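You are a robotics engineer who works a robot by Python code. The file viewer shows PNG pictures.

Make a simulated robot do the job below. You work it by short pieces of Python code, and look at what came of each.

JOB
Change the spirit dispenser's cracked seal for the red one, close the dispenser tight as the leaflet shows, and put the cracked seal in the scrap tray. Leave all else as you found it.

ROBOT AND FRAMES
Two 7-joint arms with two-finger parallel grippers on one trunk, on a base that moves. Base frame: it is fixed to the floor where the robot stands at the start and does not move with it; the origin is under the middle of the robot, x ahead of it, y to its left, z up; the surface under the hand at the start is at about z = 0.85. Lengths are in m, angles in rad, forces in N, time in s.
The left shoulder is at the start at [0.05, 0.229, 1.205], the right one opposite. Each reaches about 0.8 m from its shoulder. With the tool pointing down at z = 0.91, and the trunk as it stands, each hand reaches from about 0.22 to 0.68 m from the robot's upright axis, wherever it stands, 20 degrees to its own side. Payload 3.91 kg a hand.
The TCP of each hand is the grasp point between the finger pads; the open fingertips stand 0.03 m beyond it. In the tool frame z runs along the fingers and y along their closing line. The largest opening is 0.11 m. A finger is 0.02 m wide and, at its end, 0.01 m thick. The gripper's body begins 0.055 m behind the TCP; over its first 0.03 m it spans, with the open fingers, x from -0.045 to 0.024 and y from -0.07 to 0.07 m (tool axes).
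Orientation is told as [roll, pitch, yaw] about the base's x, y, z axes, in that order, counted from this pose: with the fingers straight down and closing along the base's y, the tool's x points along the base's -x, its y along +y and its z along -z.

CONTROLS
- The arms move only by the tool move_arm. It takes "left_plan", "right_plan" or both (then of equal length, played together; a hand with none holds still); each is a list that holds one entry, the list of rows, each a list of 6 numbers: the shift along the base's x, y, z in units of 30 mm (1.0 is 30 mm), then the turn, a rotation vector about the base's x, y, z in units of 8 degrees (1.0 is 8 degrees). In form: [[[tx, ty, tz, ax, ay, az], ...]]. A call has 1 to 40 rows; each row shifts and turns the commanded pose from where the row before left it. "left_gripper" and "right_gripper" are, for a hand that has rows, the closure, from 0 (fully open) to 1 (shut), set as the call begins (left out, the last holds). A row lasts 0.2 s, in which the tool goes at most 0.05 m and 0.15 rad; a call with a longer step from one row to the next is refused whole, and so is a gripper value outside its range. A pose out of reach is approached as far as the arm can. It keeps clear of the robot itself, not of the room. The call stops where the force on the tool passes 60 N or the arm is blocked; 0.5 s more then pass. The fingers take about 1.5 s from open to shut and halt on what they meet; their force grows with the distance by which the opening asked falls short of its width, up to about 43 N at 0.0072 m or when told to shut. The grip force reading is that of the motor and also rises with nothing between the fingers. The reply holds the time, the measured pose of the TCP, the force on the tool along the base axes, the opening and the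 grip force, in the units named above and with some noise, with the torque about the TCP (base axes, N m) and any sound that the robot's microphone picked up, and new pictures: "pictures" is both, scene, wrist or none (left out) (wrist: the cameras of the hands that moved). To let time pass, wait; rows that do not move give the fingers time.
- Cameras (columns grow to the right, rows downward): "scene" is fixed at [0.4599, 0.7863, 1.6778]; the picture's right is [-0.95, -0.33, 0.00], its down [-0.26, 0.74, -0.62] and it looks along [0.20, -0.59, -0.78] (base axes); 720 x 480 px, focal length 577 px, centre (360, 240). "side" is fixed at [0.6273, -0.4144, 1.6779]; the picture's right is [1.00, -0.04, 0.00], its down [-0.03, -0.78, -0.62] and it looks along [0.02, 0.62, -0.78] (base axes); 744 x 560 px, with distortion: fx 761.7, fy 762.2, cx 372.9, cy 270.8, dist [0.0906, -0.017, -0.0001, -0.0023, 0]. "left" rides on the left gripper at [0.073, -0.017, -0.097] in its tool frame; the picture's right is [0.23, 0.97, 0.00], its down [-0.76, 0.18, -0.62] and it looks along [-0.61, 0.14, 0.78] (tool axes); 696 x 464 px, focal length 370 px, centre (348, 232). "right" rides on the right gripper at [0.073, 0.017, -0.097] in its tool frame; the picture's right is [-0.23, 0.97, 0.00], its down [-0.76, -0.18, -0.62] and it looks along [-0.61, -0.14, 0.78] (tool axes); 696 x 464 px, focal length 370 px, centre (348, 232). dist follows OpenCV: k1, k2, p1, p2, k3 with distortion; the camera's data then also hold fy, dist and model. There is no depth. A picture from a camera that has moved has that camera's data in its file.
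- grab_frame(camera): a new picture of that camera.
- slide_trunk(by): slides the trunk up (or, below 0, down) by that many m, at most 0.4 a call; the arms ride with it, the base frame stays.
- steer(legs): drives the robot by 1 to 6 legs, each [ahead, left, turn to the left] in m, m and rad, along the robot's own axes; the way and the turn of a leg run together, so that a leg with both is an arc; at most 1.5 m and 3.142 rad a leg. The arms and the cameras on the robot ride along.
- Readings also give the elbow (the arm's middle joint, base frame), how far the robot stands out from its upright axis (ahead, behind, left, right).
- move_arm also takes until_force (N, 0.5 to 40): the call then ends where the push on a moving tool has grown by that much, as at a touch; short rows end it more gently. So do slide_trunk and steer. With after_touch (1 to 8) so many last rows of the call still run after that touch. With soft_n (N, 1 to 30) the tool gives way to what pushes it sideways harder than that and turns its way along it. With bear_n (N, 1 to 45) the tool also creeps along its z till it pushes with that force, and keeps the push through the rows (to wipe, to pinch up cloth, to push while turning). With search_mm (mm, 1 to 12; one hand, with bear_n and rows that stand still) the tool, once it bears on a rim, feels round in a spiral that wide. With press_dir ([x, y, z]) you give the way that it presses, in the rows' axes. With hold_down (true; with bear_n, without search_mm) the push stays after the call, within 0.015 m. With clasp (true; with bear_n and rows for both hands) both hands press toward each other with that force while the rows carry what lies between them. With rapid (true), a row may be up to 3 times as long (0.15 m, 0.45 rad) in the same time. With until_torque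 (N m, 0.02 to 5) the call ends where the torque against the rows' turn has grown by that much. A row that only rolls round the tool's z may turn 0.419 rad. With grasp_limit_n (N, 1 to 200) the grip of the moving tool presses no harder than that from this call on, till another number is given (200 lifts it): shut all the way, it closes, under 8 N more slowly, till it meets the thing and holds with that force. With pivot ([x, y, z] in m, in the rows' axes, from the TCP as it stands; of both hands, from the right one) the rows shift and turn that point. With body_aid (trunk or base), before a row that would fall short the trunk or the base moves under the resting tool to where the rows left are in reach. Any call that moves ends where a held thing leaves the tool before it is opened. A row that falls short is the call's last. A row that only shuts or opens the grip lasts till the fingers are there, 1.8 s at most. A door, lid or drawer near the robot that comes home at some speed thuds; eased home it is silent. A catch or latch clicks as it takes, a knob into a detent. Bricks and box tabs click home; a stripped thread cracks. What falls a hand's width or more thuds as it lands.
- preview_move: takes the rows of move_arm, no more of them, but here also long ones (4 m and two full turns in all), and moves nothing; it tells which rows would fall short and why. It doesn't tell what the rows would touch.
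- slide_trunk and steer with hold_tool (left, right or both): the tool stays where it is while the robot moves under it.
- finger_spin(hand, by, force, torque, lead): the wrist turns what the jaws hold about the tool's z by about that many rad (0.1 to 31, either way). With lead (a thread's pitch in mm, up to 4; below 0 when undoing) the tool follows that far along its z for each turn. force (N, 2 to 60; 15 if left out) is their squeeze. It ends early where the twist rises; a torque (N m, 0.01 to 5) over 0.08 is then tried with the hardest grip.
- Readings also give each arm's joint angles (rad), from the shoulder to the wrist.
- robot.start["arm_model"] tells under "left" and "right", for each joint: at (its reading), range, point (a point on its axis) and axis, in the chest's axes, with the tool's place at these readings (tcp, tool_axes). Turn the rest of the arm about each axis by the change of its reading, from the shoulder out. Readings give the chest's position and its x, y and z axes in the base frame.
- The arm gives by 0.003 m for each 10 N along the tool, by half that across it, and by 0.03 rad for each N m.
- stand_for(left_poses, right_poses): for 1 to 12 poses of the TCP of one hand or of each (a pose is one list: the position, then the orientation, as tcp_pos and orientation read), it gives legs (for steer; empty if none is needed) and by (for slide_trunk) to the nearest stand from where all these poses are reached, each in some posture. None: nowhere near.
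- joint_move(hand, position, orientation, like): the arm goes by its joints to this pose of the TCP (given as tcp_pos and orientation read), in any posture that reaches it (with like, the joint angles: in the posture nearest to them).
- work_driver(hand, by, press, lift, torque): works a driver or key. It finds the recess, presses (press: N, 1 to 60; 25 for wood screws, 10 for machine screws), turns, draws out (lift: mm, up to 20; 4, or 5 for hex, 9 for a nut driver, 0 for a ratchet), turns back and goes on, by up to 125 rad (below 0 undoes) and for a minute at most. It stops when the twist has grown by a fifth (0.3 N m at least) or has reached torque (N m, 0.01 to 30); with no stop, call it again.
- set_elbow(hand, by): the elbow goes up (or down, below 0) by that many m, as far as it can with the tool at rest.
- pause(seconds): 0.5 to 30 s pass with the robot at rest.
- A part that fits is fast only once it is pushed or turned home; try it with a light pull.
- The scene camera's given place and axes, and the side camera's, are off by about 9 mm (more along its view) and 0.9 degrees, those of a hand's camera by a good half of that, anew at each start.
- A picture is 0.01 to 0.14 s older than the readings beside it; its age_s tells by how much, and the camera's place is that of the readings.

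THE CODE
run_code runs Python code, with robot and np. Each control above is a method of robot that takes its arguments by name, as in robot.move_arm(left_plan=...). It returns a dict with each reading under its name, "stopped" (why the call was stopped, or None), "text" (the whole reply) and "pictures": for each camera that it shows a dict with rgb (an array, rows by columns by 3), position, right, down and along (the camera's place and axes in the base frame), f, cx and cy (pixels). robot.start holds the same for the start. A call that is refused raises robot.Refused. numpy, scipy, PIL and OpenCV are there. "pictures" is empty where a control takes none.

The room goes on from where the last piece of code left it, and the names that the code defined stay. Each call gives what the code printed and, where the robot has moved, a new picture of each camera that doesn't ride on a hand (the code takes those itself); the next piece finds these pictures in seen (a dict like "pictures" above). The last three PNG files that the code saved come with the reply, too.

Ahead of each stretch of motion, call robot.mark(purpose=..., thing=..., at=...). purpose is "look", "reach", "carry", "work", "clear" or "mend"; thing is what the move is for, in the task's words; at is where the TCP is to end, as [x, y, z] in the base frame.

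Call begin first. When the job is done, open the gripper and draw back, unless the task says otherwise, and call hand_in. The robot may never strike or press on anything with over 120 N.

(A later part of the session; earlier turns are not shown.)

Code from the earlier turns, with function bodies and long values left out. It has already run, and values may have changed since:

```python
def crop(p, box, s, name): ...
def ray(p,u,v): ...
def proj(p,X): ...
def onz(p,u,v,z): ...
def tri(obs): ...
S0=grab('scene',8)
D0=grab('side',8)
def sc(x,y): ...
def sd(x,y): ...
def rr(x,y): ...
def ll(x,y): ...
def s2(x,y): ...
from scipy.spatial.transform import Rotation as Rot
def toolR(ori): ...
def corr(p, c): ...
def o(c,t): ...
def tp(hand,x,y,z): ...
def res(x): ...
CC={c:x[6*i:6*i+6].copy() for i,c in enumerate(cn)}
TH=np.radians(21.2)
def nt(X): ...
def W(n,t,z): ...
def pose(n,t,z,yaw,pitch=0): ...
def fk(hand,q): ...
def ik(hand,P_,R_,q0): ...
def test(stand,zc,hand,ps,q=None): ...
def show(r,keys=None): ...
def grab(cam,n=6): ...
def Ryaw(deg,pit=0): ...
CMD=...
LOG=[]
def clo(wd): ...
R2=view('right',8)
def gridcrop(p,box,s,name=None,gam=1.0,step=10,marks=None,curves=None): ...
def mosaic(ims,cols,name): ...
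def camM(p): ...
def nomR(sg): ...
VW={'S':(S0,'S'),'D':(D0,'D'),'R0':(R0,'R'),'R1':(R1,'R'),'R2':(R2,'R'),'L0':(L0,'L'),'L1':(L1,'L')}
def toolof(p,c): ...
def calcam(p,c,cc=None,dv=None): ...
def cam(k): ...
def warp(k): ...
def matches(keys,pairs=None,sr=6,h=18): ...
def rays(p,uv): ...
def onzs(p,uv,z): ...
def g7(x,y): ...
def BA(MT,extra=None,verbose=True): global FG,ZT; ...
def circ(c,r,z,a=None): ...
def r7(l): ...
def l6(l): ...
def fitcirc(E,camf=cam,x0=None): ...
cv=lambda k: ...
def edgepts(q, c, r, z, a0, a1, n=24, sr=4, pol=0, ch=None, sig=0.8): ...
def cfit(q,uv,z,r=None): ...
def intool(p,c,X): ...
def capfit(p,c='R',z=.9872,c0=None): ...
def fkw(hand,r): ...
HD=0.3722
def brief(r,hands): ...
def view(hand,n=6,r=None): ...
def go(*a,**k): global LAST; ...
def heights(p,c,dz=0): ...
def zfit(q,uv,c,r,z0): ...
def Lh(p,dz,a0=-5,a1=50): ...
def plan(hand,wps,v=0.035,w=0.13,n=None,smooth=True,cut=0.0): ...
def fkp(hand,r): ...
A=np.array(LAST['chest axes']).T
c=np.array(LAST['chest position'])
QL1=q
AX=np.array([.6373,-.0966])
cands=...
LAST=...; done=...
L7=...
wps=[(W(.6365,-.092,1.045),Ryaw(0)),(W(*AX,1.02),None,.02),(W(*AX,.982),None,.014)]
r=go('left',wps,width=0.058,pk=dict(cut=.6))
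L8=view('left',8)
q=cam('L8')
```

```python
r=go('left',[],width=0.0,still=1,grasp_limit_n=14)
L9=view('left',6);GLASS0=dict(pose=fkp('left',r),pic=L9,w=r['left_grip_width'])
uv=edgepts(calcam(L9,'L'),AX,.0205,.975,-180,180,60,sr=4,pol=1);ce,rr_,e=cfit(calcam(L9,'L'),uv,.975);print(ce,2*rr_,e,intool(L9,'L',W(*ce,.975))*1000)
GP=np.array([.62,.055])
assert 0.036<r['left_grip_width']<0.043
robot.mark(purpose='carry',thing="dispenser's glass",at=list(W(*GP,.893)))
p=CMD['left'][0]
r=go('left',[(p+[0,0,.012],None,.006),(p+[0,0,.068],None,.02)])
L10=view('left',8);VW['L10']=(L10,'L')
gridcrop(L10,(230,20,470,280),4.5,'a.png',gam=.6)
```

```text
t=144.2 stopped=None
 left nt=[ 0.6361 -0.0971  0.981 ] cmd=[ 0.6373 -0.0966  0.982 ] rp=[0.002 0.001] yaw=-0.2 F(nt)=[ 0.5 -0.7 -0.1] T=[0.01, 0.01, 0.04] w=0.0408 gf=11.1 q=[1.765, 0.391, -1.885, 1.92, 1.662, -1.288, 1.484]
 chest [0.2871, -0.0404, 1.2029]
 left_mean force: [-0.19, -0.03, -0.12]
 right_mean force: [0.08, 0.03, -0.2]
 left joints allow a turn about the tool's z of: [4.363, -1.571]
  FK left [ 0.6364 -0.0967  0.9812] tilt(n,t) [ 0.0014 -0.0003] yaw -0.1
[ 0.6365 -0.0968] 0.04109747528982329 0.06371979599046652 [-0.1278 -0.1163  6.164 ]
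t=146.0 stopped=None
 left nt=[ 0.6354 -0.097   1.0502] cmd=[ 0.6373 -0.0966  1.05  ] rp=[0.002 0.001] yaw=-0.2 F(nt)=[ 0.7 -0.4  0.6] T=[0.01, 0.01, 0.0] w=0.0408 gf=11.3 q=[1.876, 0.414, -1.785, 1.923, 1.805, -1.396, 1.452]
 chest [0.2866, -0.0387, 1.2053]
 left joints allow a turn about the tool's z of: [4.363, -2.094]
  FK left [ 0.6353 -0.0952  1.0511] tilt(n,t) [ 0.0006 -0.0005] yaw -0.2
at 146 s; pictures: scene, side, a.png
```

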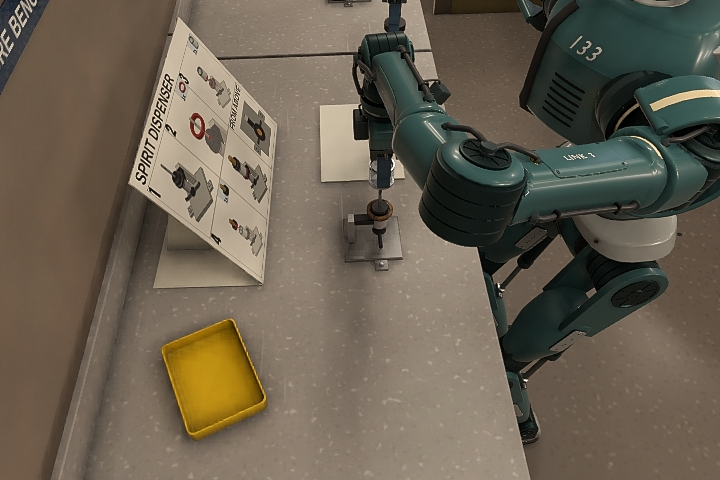

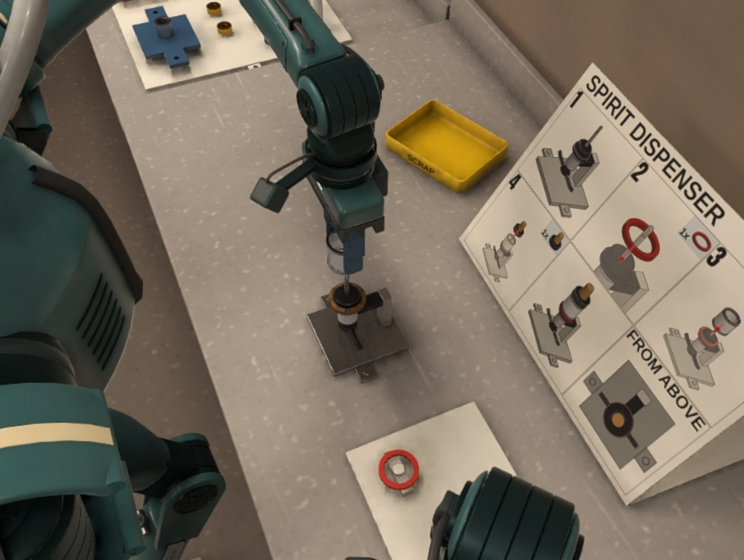

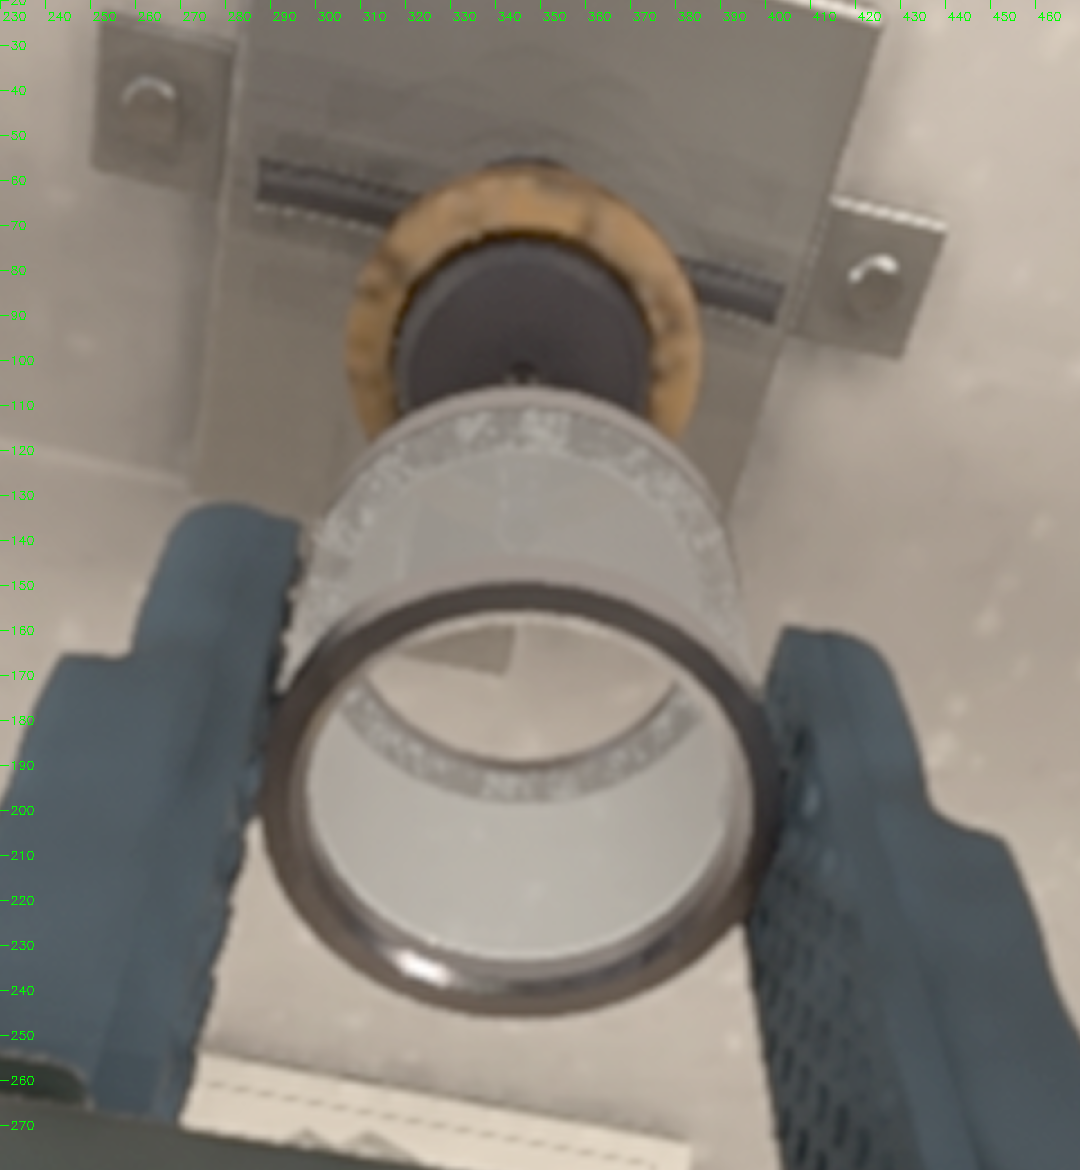

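```python
q=cam('L10')
uv=edgepts(q,AX,.0228,.933,-110,110,50,sr=4,pol=-1,ch=[1,0,-1]);print('seal',[cfit(q,uv,z) for z in (.931,.933,.935)])
uv=edgepts(q,AX,.0205,.935+.07,-40,40,20,sr=2.5,pol=-1);print('glass bottom',zfit(q,uv,nt(L10['cmd'][0])[:2],.0205,1.005)-L10['cmd'][0][2])
p=CMD['left'][0]
r=go('left',[(W(.632,-.04,1.052),None),(W(*GP,.99),None),(W(*GP,.905),None,.025)],pk=dict(cut=1.0))
r=go('left',[(W(*GP,.890),None,.003)],pk=dict(smooth=False),until_force=2.5)
```

```text
seal [(array([ 0.6381, -0.0949]), np.float64(0.023632776875895954), np.float64(0.12671426760828622)), (array([ 0.6375, -0.095 ]), np.float64(0.023420603597218464), np.float64(0.1255816972672314)), (array([ 0.6368, -0.0951]), np.float64(0.023208430399909843), np.float64(0.12444900918149975))]
glass bottom -0.044520182989397306
t=148.6 stopped=None
 left nt=[0.619  0.0537 0.904 ] cmd=[0.62  0.055 0.905] rp=[0.002 0.001] yaw=-0.2 F(nt)=[ 0.5 -0.4 -0.5] T=[0.03, -0.01, 0.02] w=0.0408 gf=11.4 q=[1.637, 0.86, -2.049, 2.105, 1.381, -1.183, 1.265]
 chest [0.2865, -0.04, 1.2064]
 left joints allow a turn about the tool's z of: [4.189, -1.745]
  FK left [0.6183 0.0542 0.9043] tilt(n,t) [ 0.001  -0.0004] yaw -0.3
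t=150.4 stopped=stopped in row 6 (left hand): the force on the tool changed by as much as was asked; the commanded pose now lies on the row's line, as far along as the tool got
 left nt=[0.6198 0.0553 0.8924] cmd=[0.6198 0.0553 0.8924] rp=[ 0.002 -0.001] yaw=-0.2 F(nt)=[0.1 0.2 0.1] T=[0.01, -0.03, -0.02] w=0.0408 gf=11.2 q=[1.611, 0.853, -2.054, 2.087, 1.358, -1.168, 1.265]
 chest [0.2865, -0.0401, 1.2063]
 left joints allow a turn about the tool's z of: [4.189, -1.745]
 stopped in row 6 (left hand): the force on the tool changed by as much as was asked; the commanded pose now lies on the row's line, as far along as the tool got
  FK left [0.6194 0.0548 0.8938] tilt(n,t) [ 0.002  -0.0007] yaw -0.3
at 150 s; pictures: scene, side
```

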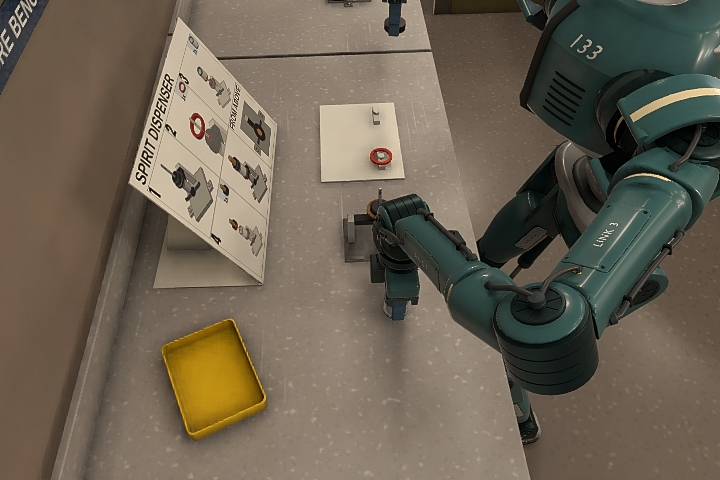

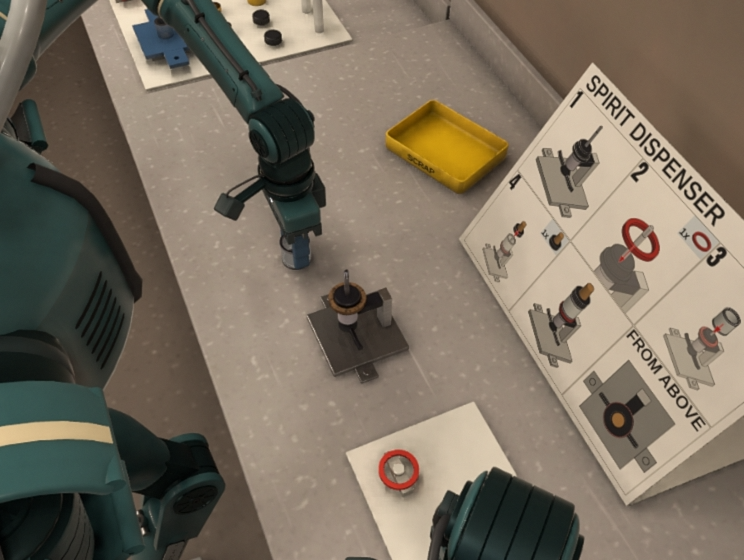

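```python
GLASSP=fkp('left',r)
for h,cp,cR,rr0 in LOG:
    p,R,_=fk(h,rr0[h+'_joint angles']);A0=Rot.from_euler('z',HD).as_matrix()
    print(h,rr0['trunk travel left (down, up)'],rr0['chest position'],np.round(np.array(rr0[h+'_tcp_pos'])-A0@p,4),rr0['chest axes'][0])
L11=view('left',8);D5=grab('side',12);S5=grab('scene',8)
crop(L11,(0,0,696,464),2,'a.png')
Dc=corr(D5,CC['D'])
gridcrop(D5,(315,260,385,335),14,'b.png',gam=.6,curves=[proj(Dc,circ(AX,.0232,z)) for z in (.930,.9365)])
gridcrop(D5,(365,435,435,505),14,'c.png',gam=.8)
```

```text
right [-0.425, 0.078] [0.2878, -0.0398, 1.2032] [ 0.2867 -0.0408  1.2033] [0.9316, 0.3636, 0.0]
right [-0.425, 0.078] [0.2879, -0.0399, 1.2032] [ 0.2875 -0.0397  1.2033] [0.9316, 0.3636, 0.0]
right [-0.425, 0.078] [0.2883, -0.0395, 1.2032] [ 0.2877 -0.0395  1.2048] [0.9316, 0.3636, -0.0005]
right [-0.424, 0.079] [0.2873, -0.0398, 1.2019] [ 0.2873 -0.0406  1.2026] [0.9316, 0.3636, -0.0001]
left [-0.424, 0.079] [0.2871, -0.0404, 1.2029] [ 0.287  -0.0408  1.2026] [0.9316, 0.3636, -0.0001]
left [-0.424, 0.079] [0.2871, -0.0404, 1.2029] [ 0.287  -0.0409  1.2027] [0.9316, 0.3636, 0.0]
left [-0.424, 0.079] [0.2866, -0.0387, 1.2053] [ 0.2874 -0.0403  1.2044] [0.9316, 0.3636, 0.0]
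left [-0.424, 0.079] [0.2865, -0.04, 1.2064] [ 0.2874 -0.0402  1.2061] [0.9316, 0.3636, 0.0]
left [-0.427, 0.076] [0.2865, -0.0401, 1.2063] [ 0.2867 -0.0396  1.2049] [0.9316, 0.3636, 0.0]
at 150 s; pictures: a.png, b.png, c.png
```

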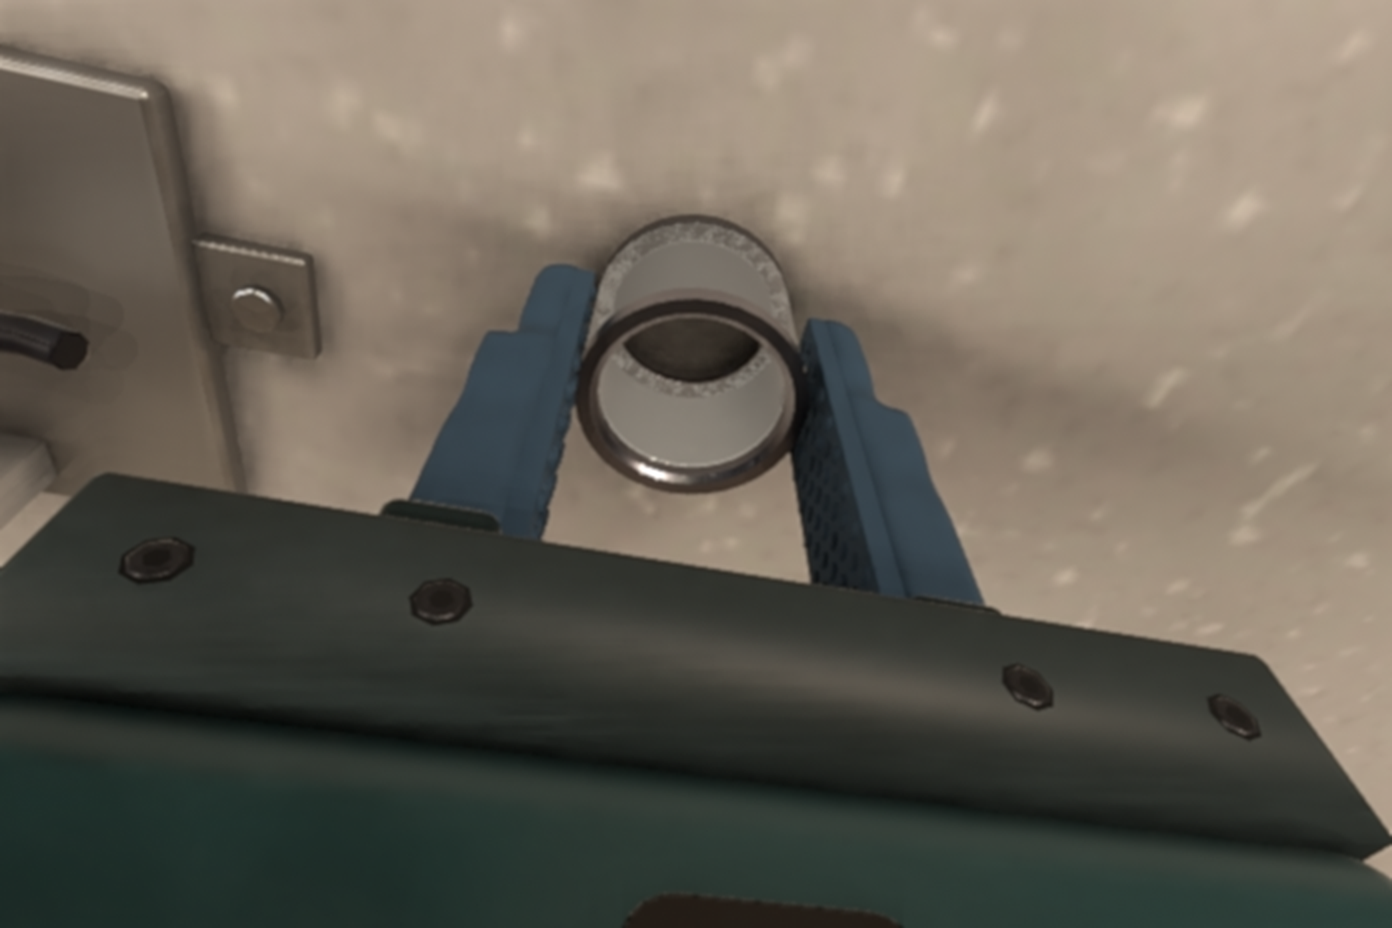

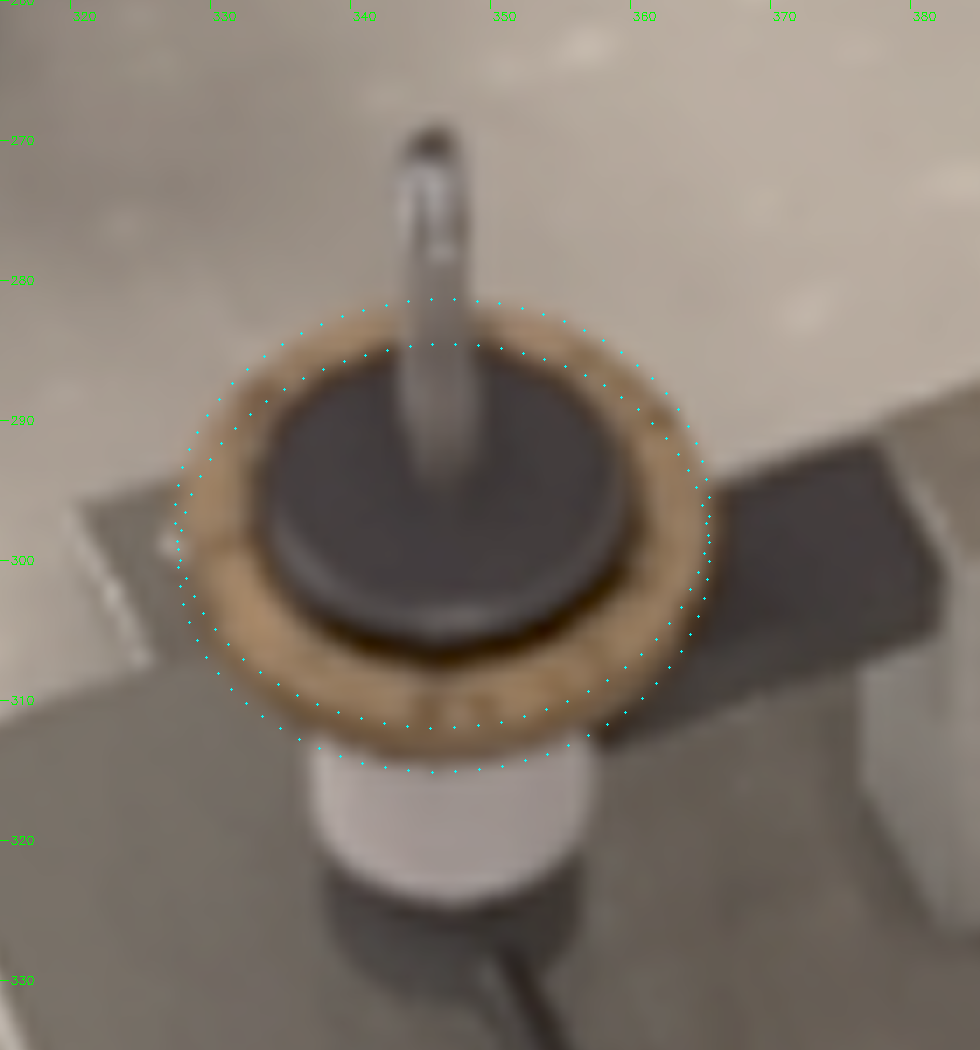

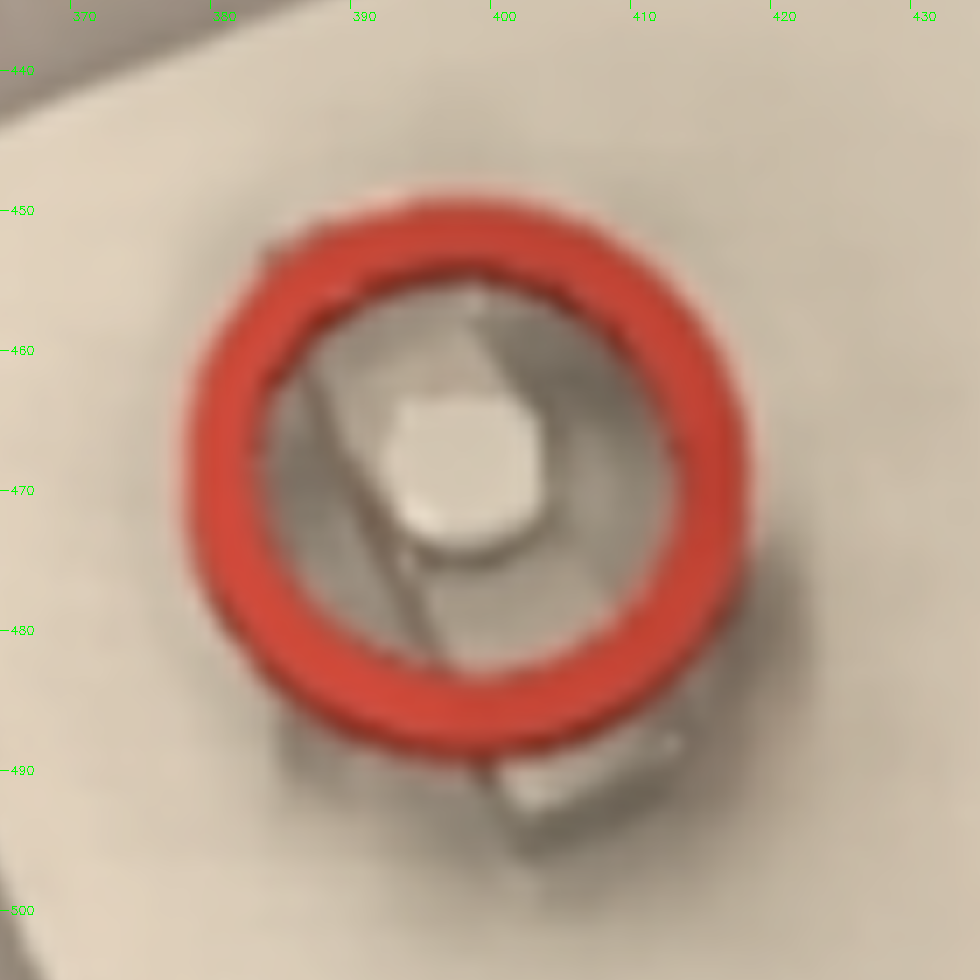

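```python
def fkp(hand,r):
    p,R,_=fk(hand,r[hand+'_joint angles']);A=Rot.from_euler('z',0.3721).as_matrix()
    z=0.6*r['chest position'][2]+0.4*(r[hand+'_tcp_pos'][2]-p[2])
    return A@p+np.array([0.2873,-0.0402,z]),A@R
GLASSP=fkp('left',LAST)
CMD['left'][0]=W(.62,.055,.894)
robot.mark(purpose='clear',thing="dispenser's glass",at=list(W(*GP,.95)))
r=go('left',[],width=0.060,still=1)
L12=view('left',4)
robot.mark(purpose='reach',thing="cracked seal",at=list(W(*AX,.957)))
wps=[(W(*GP,.935),None,.02),(W(.625,.03,1.03),None),(W(.6378,-.0966,1.04),None),(W(.6378,-.0966,1.0),None,.02),(W(.6378,-.0966,.9575),None,.014)]
r=go('left',wps,pk=dict(cut=.7))
L13=view('left',8);q=calcam(L13,'L')
gridcrop(L13,(250,100,450,280),6,'a.png',gam=.6,curves=[proj(q,circ(AX,.0232,z)) for z in (.930,.936)])
uv=edgepts(q,AX,.0228,.933,-180,180,60,sr=5,pol=-1,ch=[1,0,-1])
for z in (.931,.933,.935):
    ce,rr_,e=cfit(q,uv,z);print(z,ce,2*rr_,e,intool(L13,'L',W(*ce,z))*1000)
```

```text
t=150.9 stopped=None
 left nt=[0.6198 0.0554 0.8924] cmd=[0.62  0.055 0.894] rp=[ 0.002 -0.001] yaw=-0.2 F(nt)=[ 0.6  0.1 -0.5] T=[0.0, -0.02, -0.01] w=0.0600 gf=0.1 q=[1.611, 0.853, -2.054, 2.087, 1.358, -1.168, 1.265]
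 chest [0.2865, -0.04, 1.2064]
 left_mean force: [-0.13, 0.08, -0.08]
 right_mean force: [0.23, -0.05, -0.03]
 left joints allow a turn about the tool's z of: [4.189, -1.745]
  FK left [0.6201 0.0545 0.8933] tilt(n,t) [ 0.002  -0.0007] yaw -0.3
t=154.5 stopped=None
 left nt=[ 0.6388 -0.0956  0.9563] cmd=[ 0.6378 -0.0966  0.9575] rp=[0.002 0.001] yaw=-0.2 F(nt)=[ 0.1  0.2 -0.4] T=[-0.01, -0.02, -0.02] w=0.0600 gf=0.1 q=[1.698, 0.386, -1.902, 1.902, 1.592, -1.267, 1.489]
 chest [0.2881, -0.0398, 1.205]
 left joints allow a turn about the tool's z of: [4.363, -1.571]
  FK left [ 0.6383 -0.096   0.9562] tilt(n,t) [ 0.0015 -0.0006] yaw -0.1
0.931 [ 0.6385 -0.0964] 0.04791541734868875 0.29357942990309094 [-0.2702 -0.5084 25.1697]
0.933 [ 0.6374 -0.0967] 0.047166046144575834 0.2896023382250937 [ 0.8505 -0.7442 23.1705]
0.935 [ 0.6363 -0.0969] 0.04641666116607255 0.2856007947265836 [ 1.9712 -0.98   21.1712]
at 155 s; pictures: scene, side, a.png
```

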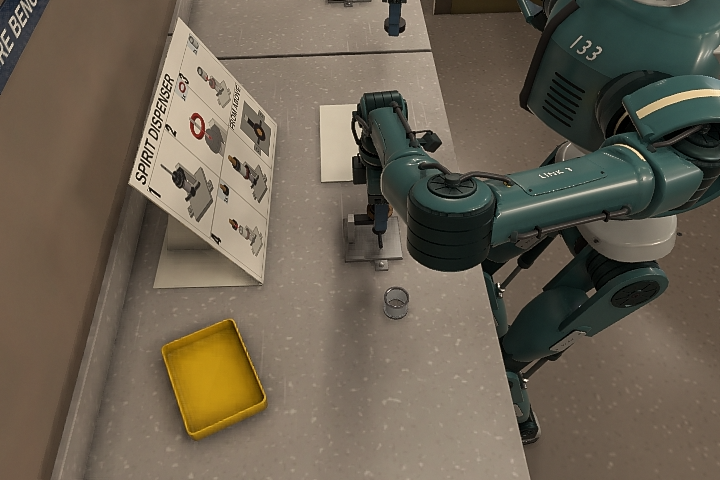

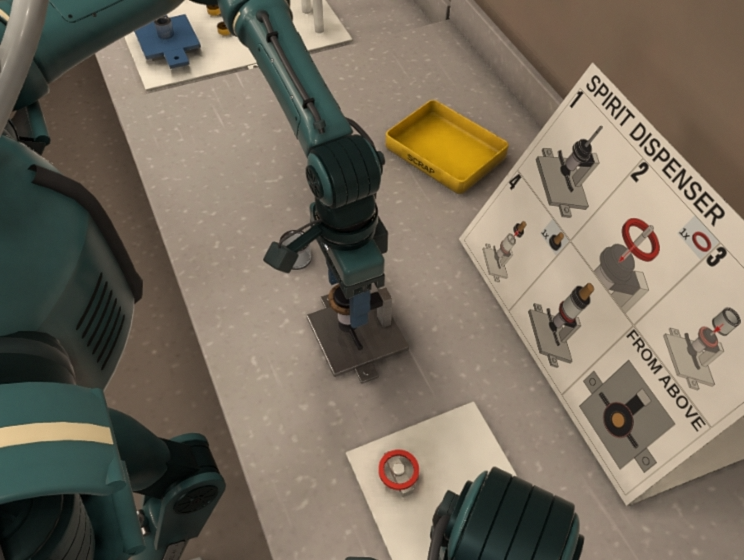

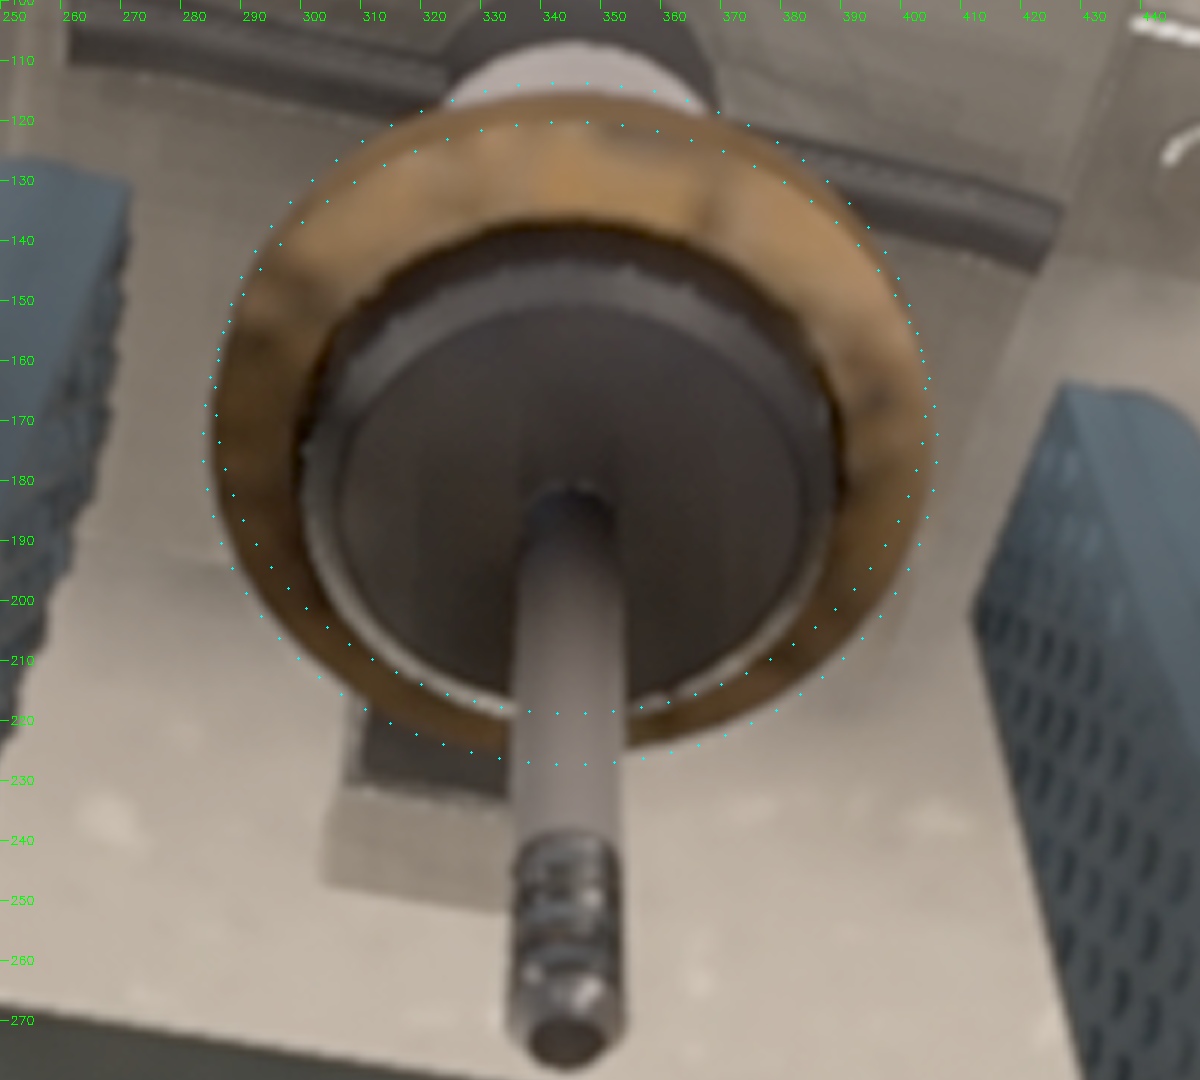

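```python
Sc=corr(S0,CC['S']);Dc=corr(D0,CC['D'])
mosaic([gridcrop(S0,(150,305,290,445),5),gridcrop(D0,(378,80,518,220),5)],2,'a.png')
for (a,b),(c_,d) in zip(((163.5,348),(232,320),(266.5,401),(192,435)),((506,146),(459,182),(387,133),(434,101.5))):
    X,e=tri([(Sc,a,b),(Dc,c_,d)]);print(nt(X),e)
# red seal: outer silhouette in R2 and side, scene
RS=np.array([.616,-.296])
for k in ('R2','R0','D','S'):
    q=cam(k)
    for z in (.868,.872):
        ce=RS
        for it in range(3):
            uv=edgepts(q,ce,.023,z,-180,180,60,sr=4 if it==0 else 2,pol=-1,ch=[1,-1,0]);ce,rr_,e=cfit(q,uv,z)
        print(k,z,ce,2*rr_,e)
gridcrop(R2,(50,50,160,140),10,'b.png')
```

```text
[0.9934 0.1175 0.8748] [0.0004, 0.0004]
[0.889  0.075  0.8766] [0.0006, 0.0006]
[0.8313 0.2154 0.8774] [0.0028, 0.0028]
[0.9356 0.2579 0.8742] [0.0025, 0.0025]
R2 0.868 [ 0.617  -0.2991] 0.046866405804845086 0.17138452784438118
R2 0.872 [ 0.6163 -0.2961] 0.04623555266386336 0.18678091110053108
R0 0.868 [ 0.6186 -0.2974] 0.04704570644604408 0.4000579699142658
R0 0.872 [ 0.6157 -0.2962] 0.04651054386854307 0.3861387735904515
D 0.868 [ 0.6171 -0.2951] 0.04638995984248501 0.19038553705960984
D 0.872 [ 0.6162 -0.2967] 0.04615784801036491 0.18744472020939923
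S 0.868 [ 0.6159 -0.2999] 0.0477380283456473 0.6514706207771583
S 0.872 [ 0.6163 -0.2958] 0.047459968473307176 0.6310561309672887
at 155 s; pictures: a.png, b.png
```

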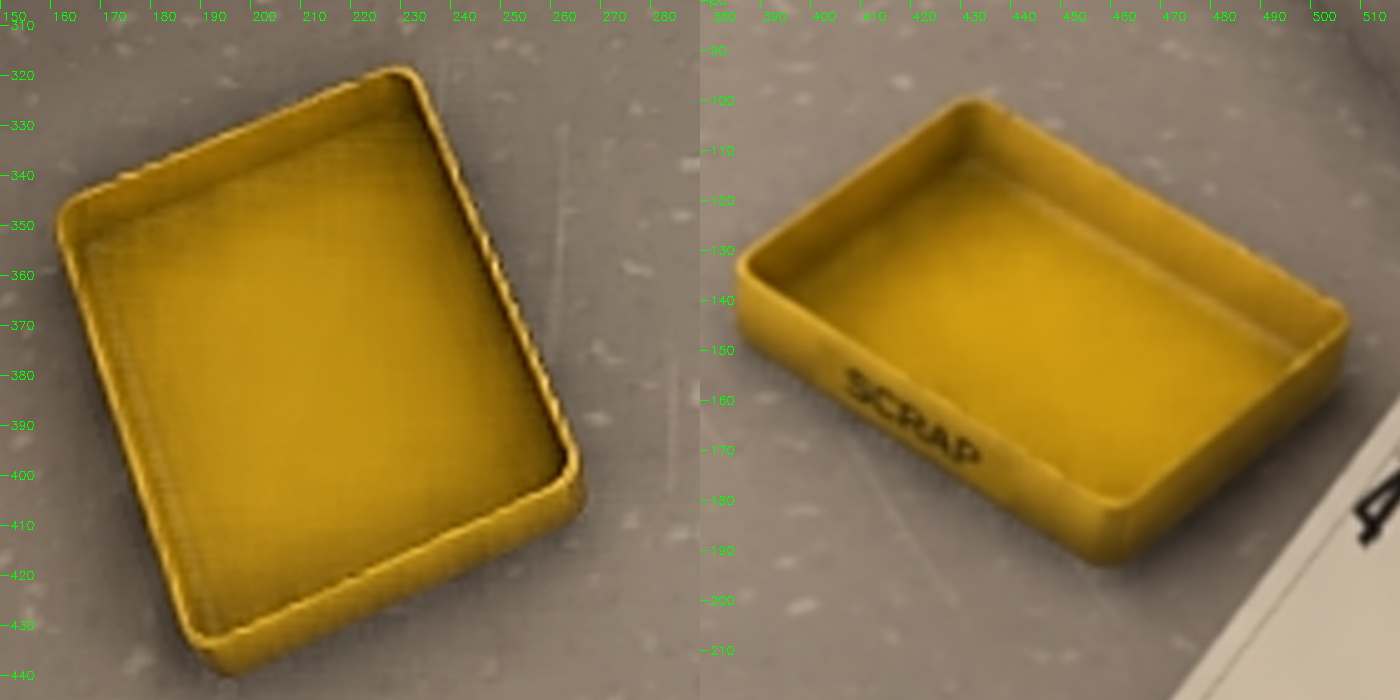

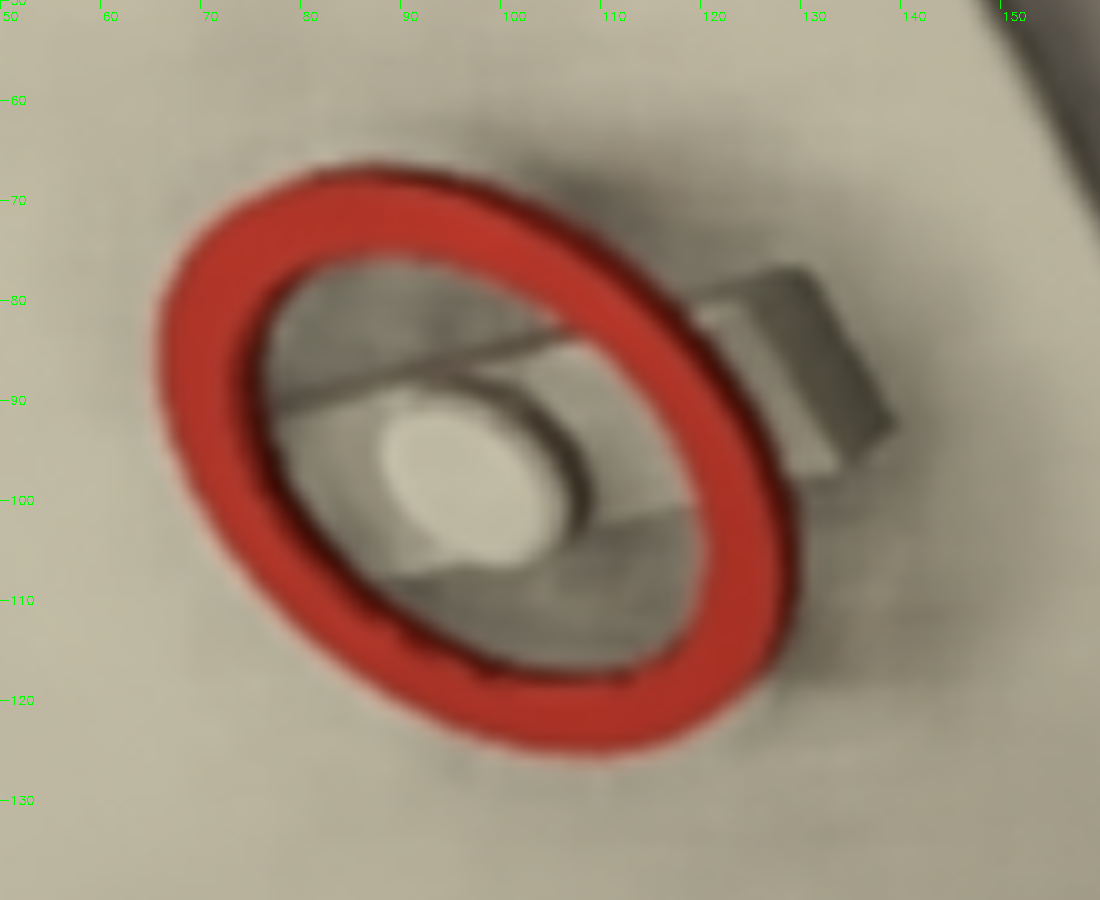

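```python
RS=np.array([.6162,-.2963])
r=go('left',[(W(.6370,-.0972,.9575),None)],width=0.0,still=3,grasp_limit_n=14)
L14=view('left',6);OLD0=dict(pose=fkp('left',r),pic=L14,w=r['left_grip_width'])
gridcrop(L14,(250,100,450,280),4,'a.png',gam=.6)
assert 0.042<r['left_grip_width']<0.048
TR=W(.891,.158,.888)
robot.mark(purpose='carry',thing="cracked seal",at=list(TR))
p=CMD['left'][0]
r=go('left',[(p+[0,0,.016],None,.004)],until_force=12)
L15=view('left',6)
gridcrop(L15,(250,70,450,280),4,'b.png',gam=.6)
p=CMD['left'][0]
wps=[(np.array([p[0],p[1],1.035]),None,.022),(W(.72,.04,1.02),Ryaw(10,-5)),(W(.885,.156,.935),Ryaw(22,-12)),(TR,None,.018)]
print(robot.preview_move(left_plan=[plan('left',wps,cut=.6)[0]])['text'])
```

```text
t=156.5 stopped=None
 left nt=[ 0.6371 -0.0955  0.9564] cmd=[ 0.637  -0.0972  0.9575] rp=[0.002 0.001] yaw=-0.2 F(nt)=[ 0.1  0.4 -0.3] T=[0.0, 0.03, -0.02] w=0.0453 gf=11.6 q=[1.698, 0.386, -1.901, 1.906, 1.592, -1.267, 1.492]
 chest [0.2881, -0.0398, 1.205]
 left_mean force: [0.37, 0.15, 0.22]
 right_mean force: [0.1, -0.21, -0.07]
 left joints allow a turn about the tool's z of: [4.363, -1.571]
  FK left [ 0.6369 -0.0964  0.9564] tilt(n,t) [0.0006 0.0002] yaw -0.2
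t=158.0 stopped=None
 left nt=[ 0.6362 -0.0981  0.973 ] cmd=[ 0.637  -0.0972  0.9735] rp=[0.002 0.001] yaw=-0.2 F(nt)=[ 0.2  0.2 -0.4] T=[0.01, 0.0, -0.02] w=0.0453 gf=11.8 q=[1.723, 0.387, -1.874, 1.911, 1.623, -1.295, 1.491]
 chest [0.2881, -0.0399, 1.205]
 left joints allow a turn about the tool's z of: [4.363, -1.571]
  FK left [ 0.6372 -0.0985  0.9728] tilt(n,t) [ 0.0015 -0.0018] yaw -0.1
every row is in reach
at 158 s; pictures: scene, side, a.png, b.png
```

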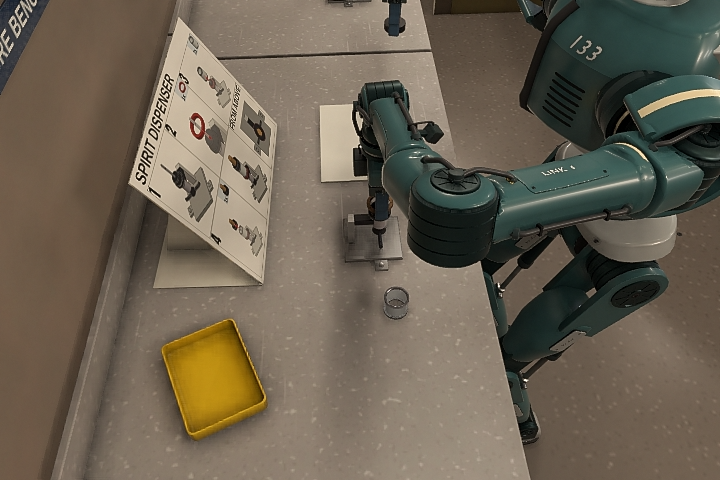

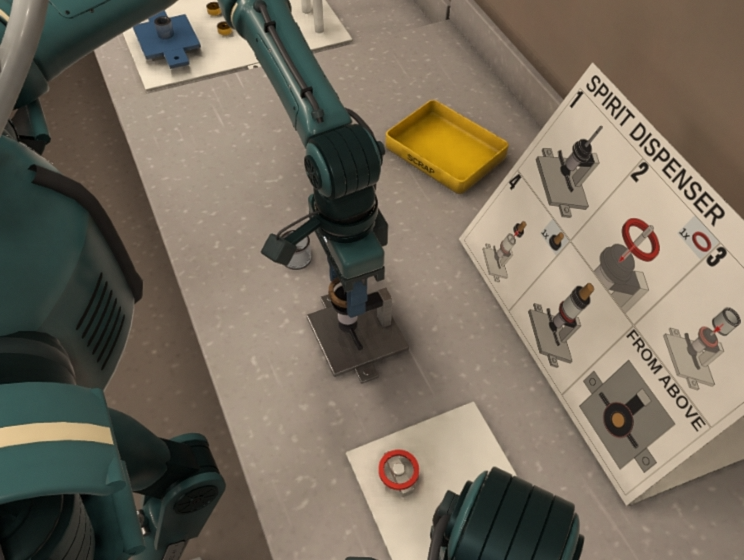

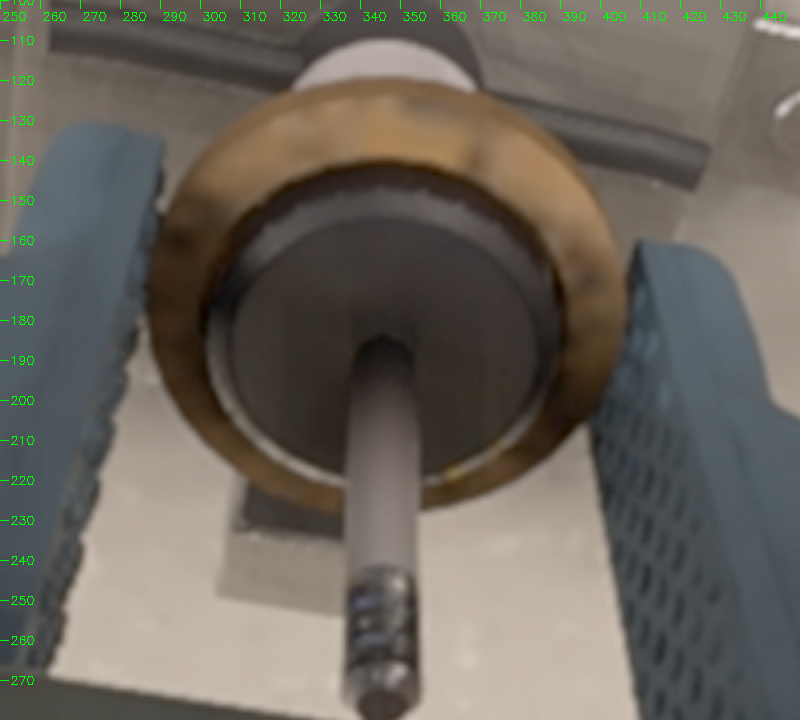

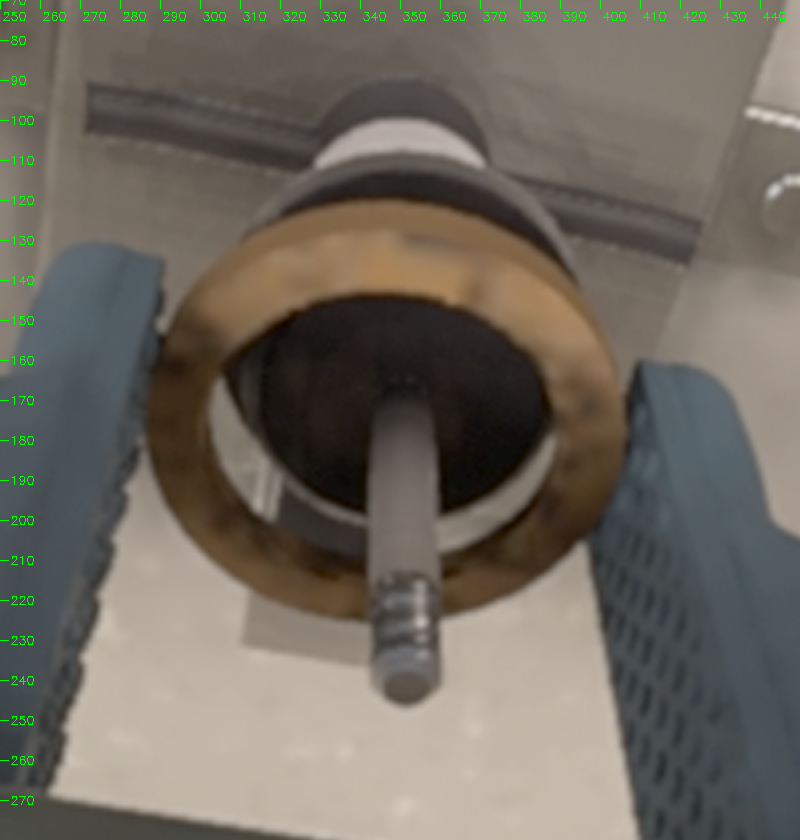

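```python
r=go('left',wps,pk=dict(cut=.6))
L16=view('left',6)
crop(L16,(0,0,696,464),1.6,'a.png')
```

```text
t=162.3 stopped=None
 left nt=[0.8913 0.1562 0.8871] cmd=[0.891 0.158 0.888] rp=[ 0.   -0.21] yaw=22.2 F(nt)=[ 0.2 -0.4 -0.1] T=[-0.02, -0.01, -0.04] w=0.0453 gf=12.0 q=[1.47, 0.496, -1.909, 0.864, 1.599, -1.07, 0.801]
 chest [0.2873, -0.04, 1.2073]
 left joints allow a turn about the tool's z of: [3.665, -2.094]
  FK left [0.8916 0.1563 0.8871] tilt(n,t) [ 0.0007 -0.21  ] yaw 22.2
at 162 s; pictures: scene, side, a.png
```

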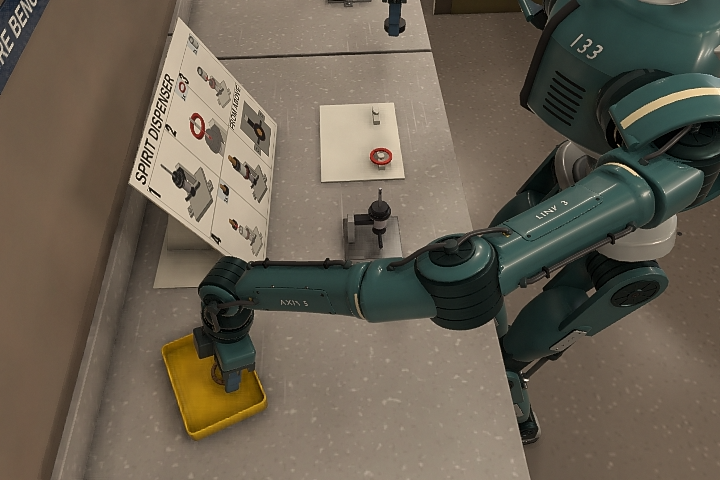

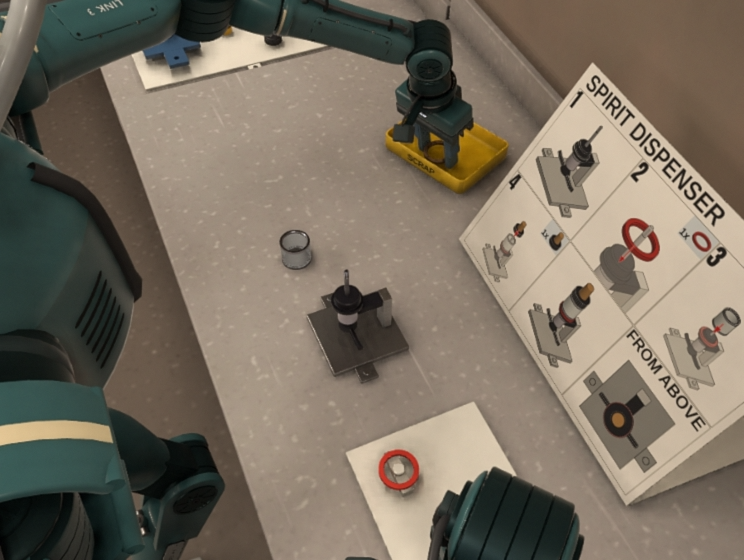

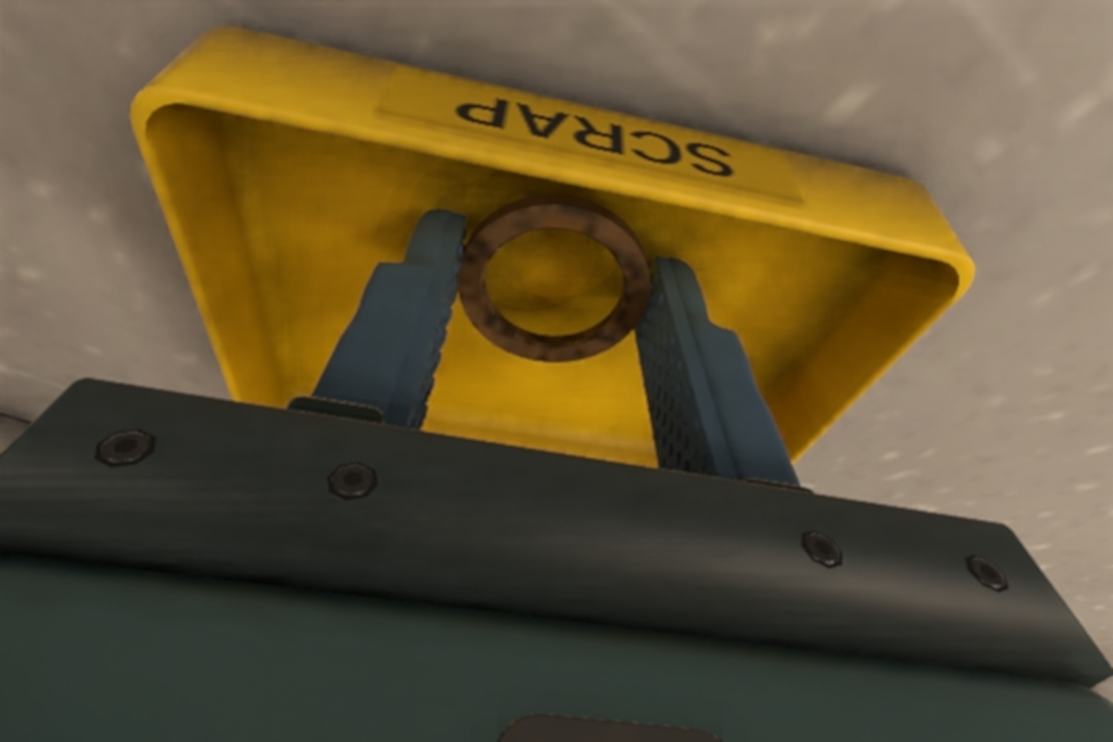

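```python
robot.mark(purpose='clear',thing="cracked seal",at=list(W(.88,.155,.94)))
r=go('left',[],width=0.061,still=1)
wps=[(W(.884,.155,.935),None,.02),(W(.72,.03,1.045),Ryaw(0,-3)),(W(.635,-.17,1.045),Ryaw(-40)),(W(*RS,.97),Ryaw(-62)),(W(*RS,.93),None,.02),(W(*RS,.8955),None,.012)]
rows=plan('left',wps,cut=.8)[0];t=robot.preview_move(left_plan=[rows])['text'];print(len(rows),t)
assert 'every row is in reach' in t
robot.mark(purpose='reach',thing="red seal",at=list(W(*RS,.895)))
r=go('left',wps,pk=dict(cut=.8))
print(nt(np.array(r['left_elbow'])))
L17=view('left',8);q=calcam(L17,'L')
gridcrop(L17,(250,80,450,260),6,'a.png',gam=.8,curves=[proj(q,circ(RS,.023,z)) for z in (.8715,)])
def silfit(q,c0,z,ch,pol=-1):
    ce=c0
    for it in range(3):
        uv=edgepts(q,ce,.023,z,-180,180,72,sr=6 if it==0 else 3,pol=pol,ch=ch);ce,rr_,e=cfit(q,uv,z)
    return ce,rr_,e
for z in (.870,.8715,.873):
    ce,rr_,e=silfit(q,RS,z,[1,-1,0]);print(z,ce,2*rr_,e,intool(L17,'L',W(*ce,z))*1000)
```

```text
t=162.8 stopped=None
 left nt=[0.8912 0.1562 0.8871] cmd=[0.891 0.158 0.888] rp=[ 0.   -0.21] yaw=22.2 F(nt)=[0.3 0.7 0. ] T=[0.01, -0.01, -0.03] w=0.0613 gf=0.0 q=[1.47, 0.496, -1.909, 0.864, 1.597, -1.07, 0.803]
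 chest [0.2873, -0.04, 1.2073]
 left_mean force: [0.2, -0.1, -0.01]
 right_mean force: [-0.04, 0.2, -0.39]
 left joints allow a turn about the tool's z of: [3.665, -2.094]
  FK left [0.8917 0.1566 0.8872] tilt(n,t) [ 0.0017 -0.2112] yaw 22.2
27 every row is in reach
t=168.5 stopped=None
 left nt=[ 0.6166 -0.2965  0.8947] cmd=[ 0.6162 -0.2963  0.8955] rp=[-0.003 -0.001] yaw=-61.9 F(nt)=[ 1.2 -0.2  0.3] T=[0.0, -0.01, 0.01] w=0.0613 gf=0.0 q=[1.506, -0.267, -1.908, 1.302, 1.597, -1.244, 0.492]
 chest [0.2871, -0.0405, 1.2048]
 left joints allow a turn about the tool's z of: [3.491, -2.443]
  FK left [ 0.6149 -0.2965  0.8941] tilt(n,t) [-0.0023 -0.0008] yaw -61.9
[ 0.5963 -0.0124  1.1784]
0.87 [ 0.6164 -0.2969] 0.04663801876662783 0.07175695109145133 [-0.9701  1.1954 24.144 ]
0.8715 [ 0.6157 -0.2962] 0.046239900127017126 0.0973676302966145 [ 0.0006  0.9557 22.6423]
0.873 [ 0.6151 -0.2955] 0.04575706078909877 0.12191892776280272 [ 0.9109  0.7356 21.1407]
at 169 s; pictures: scene, side, a.png
```

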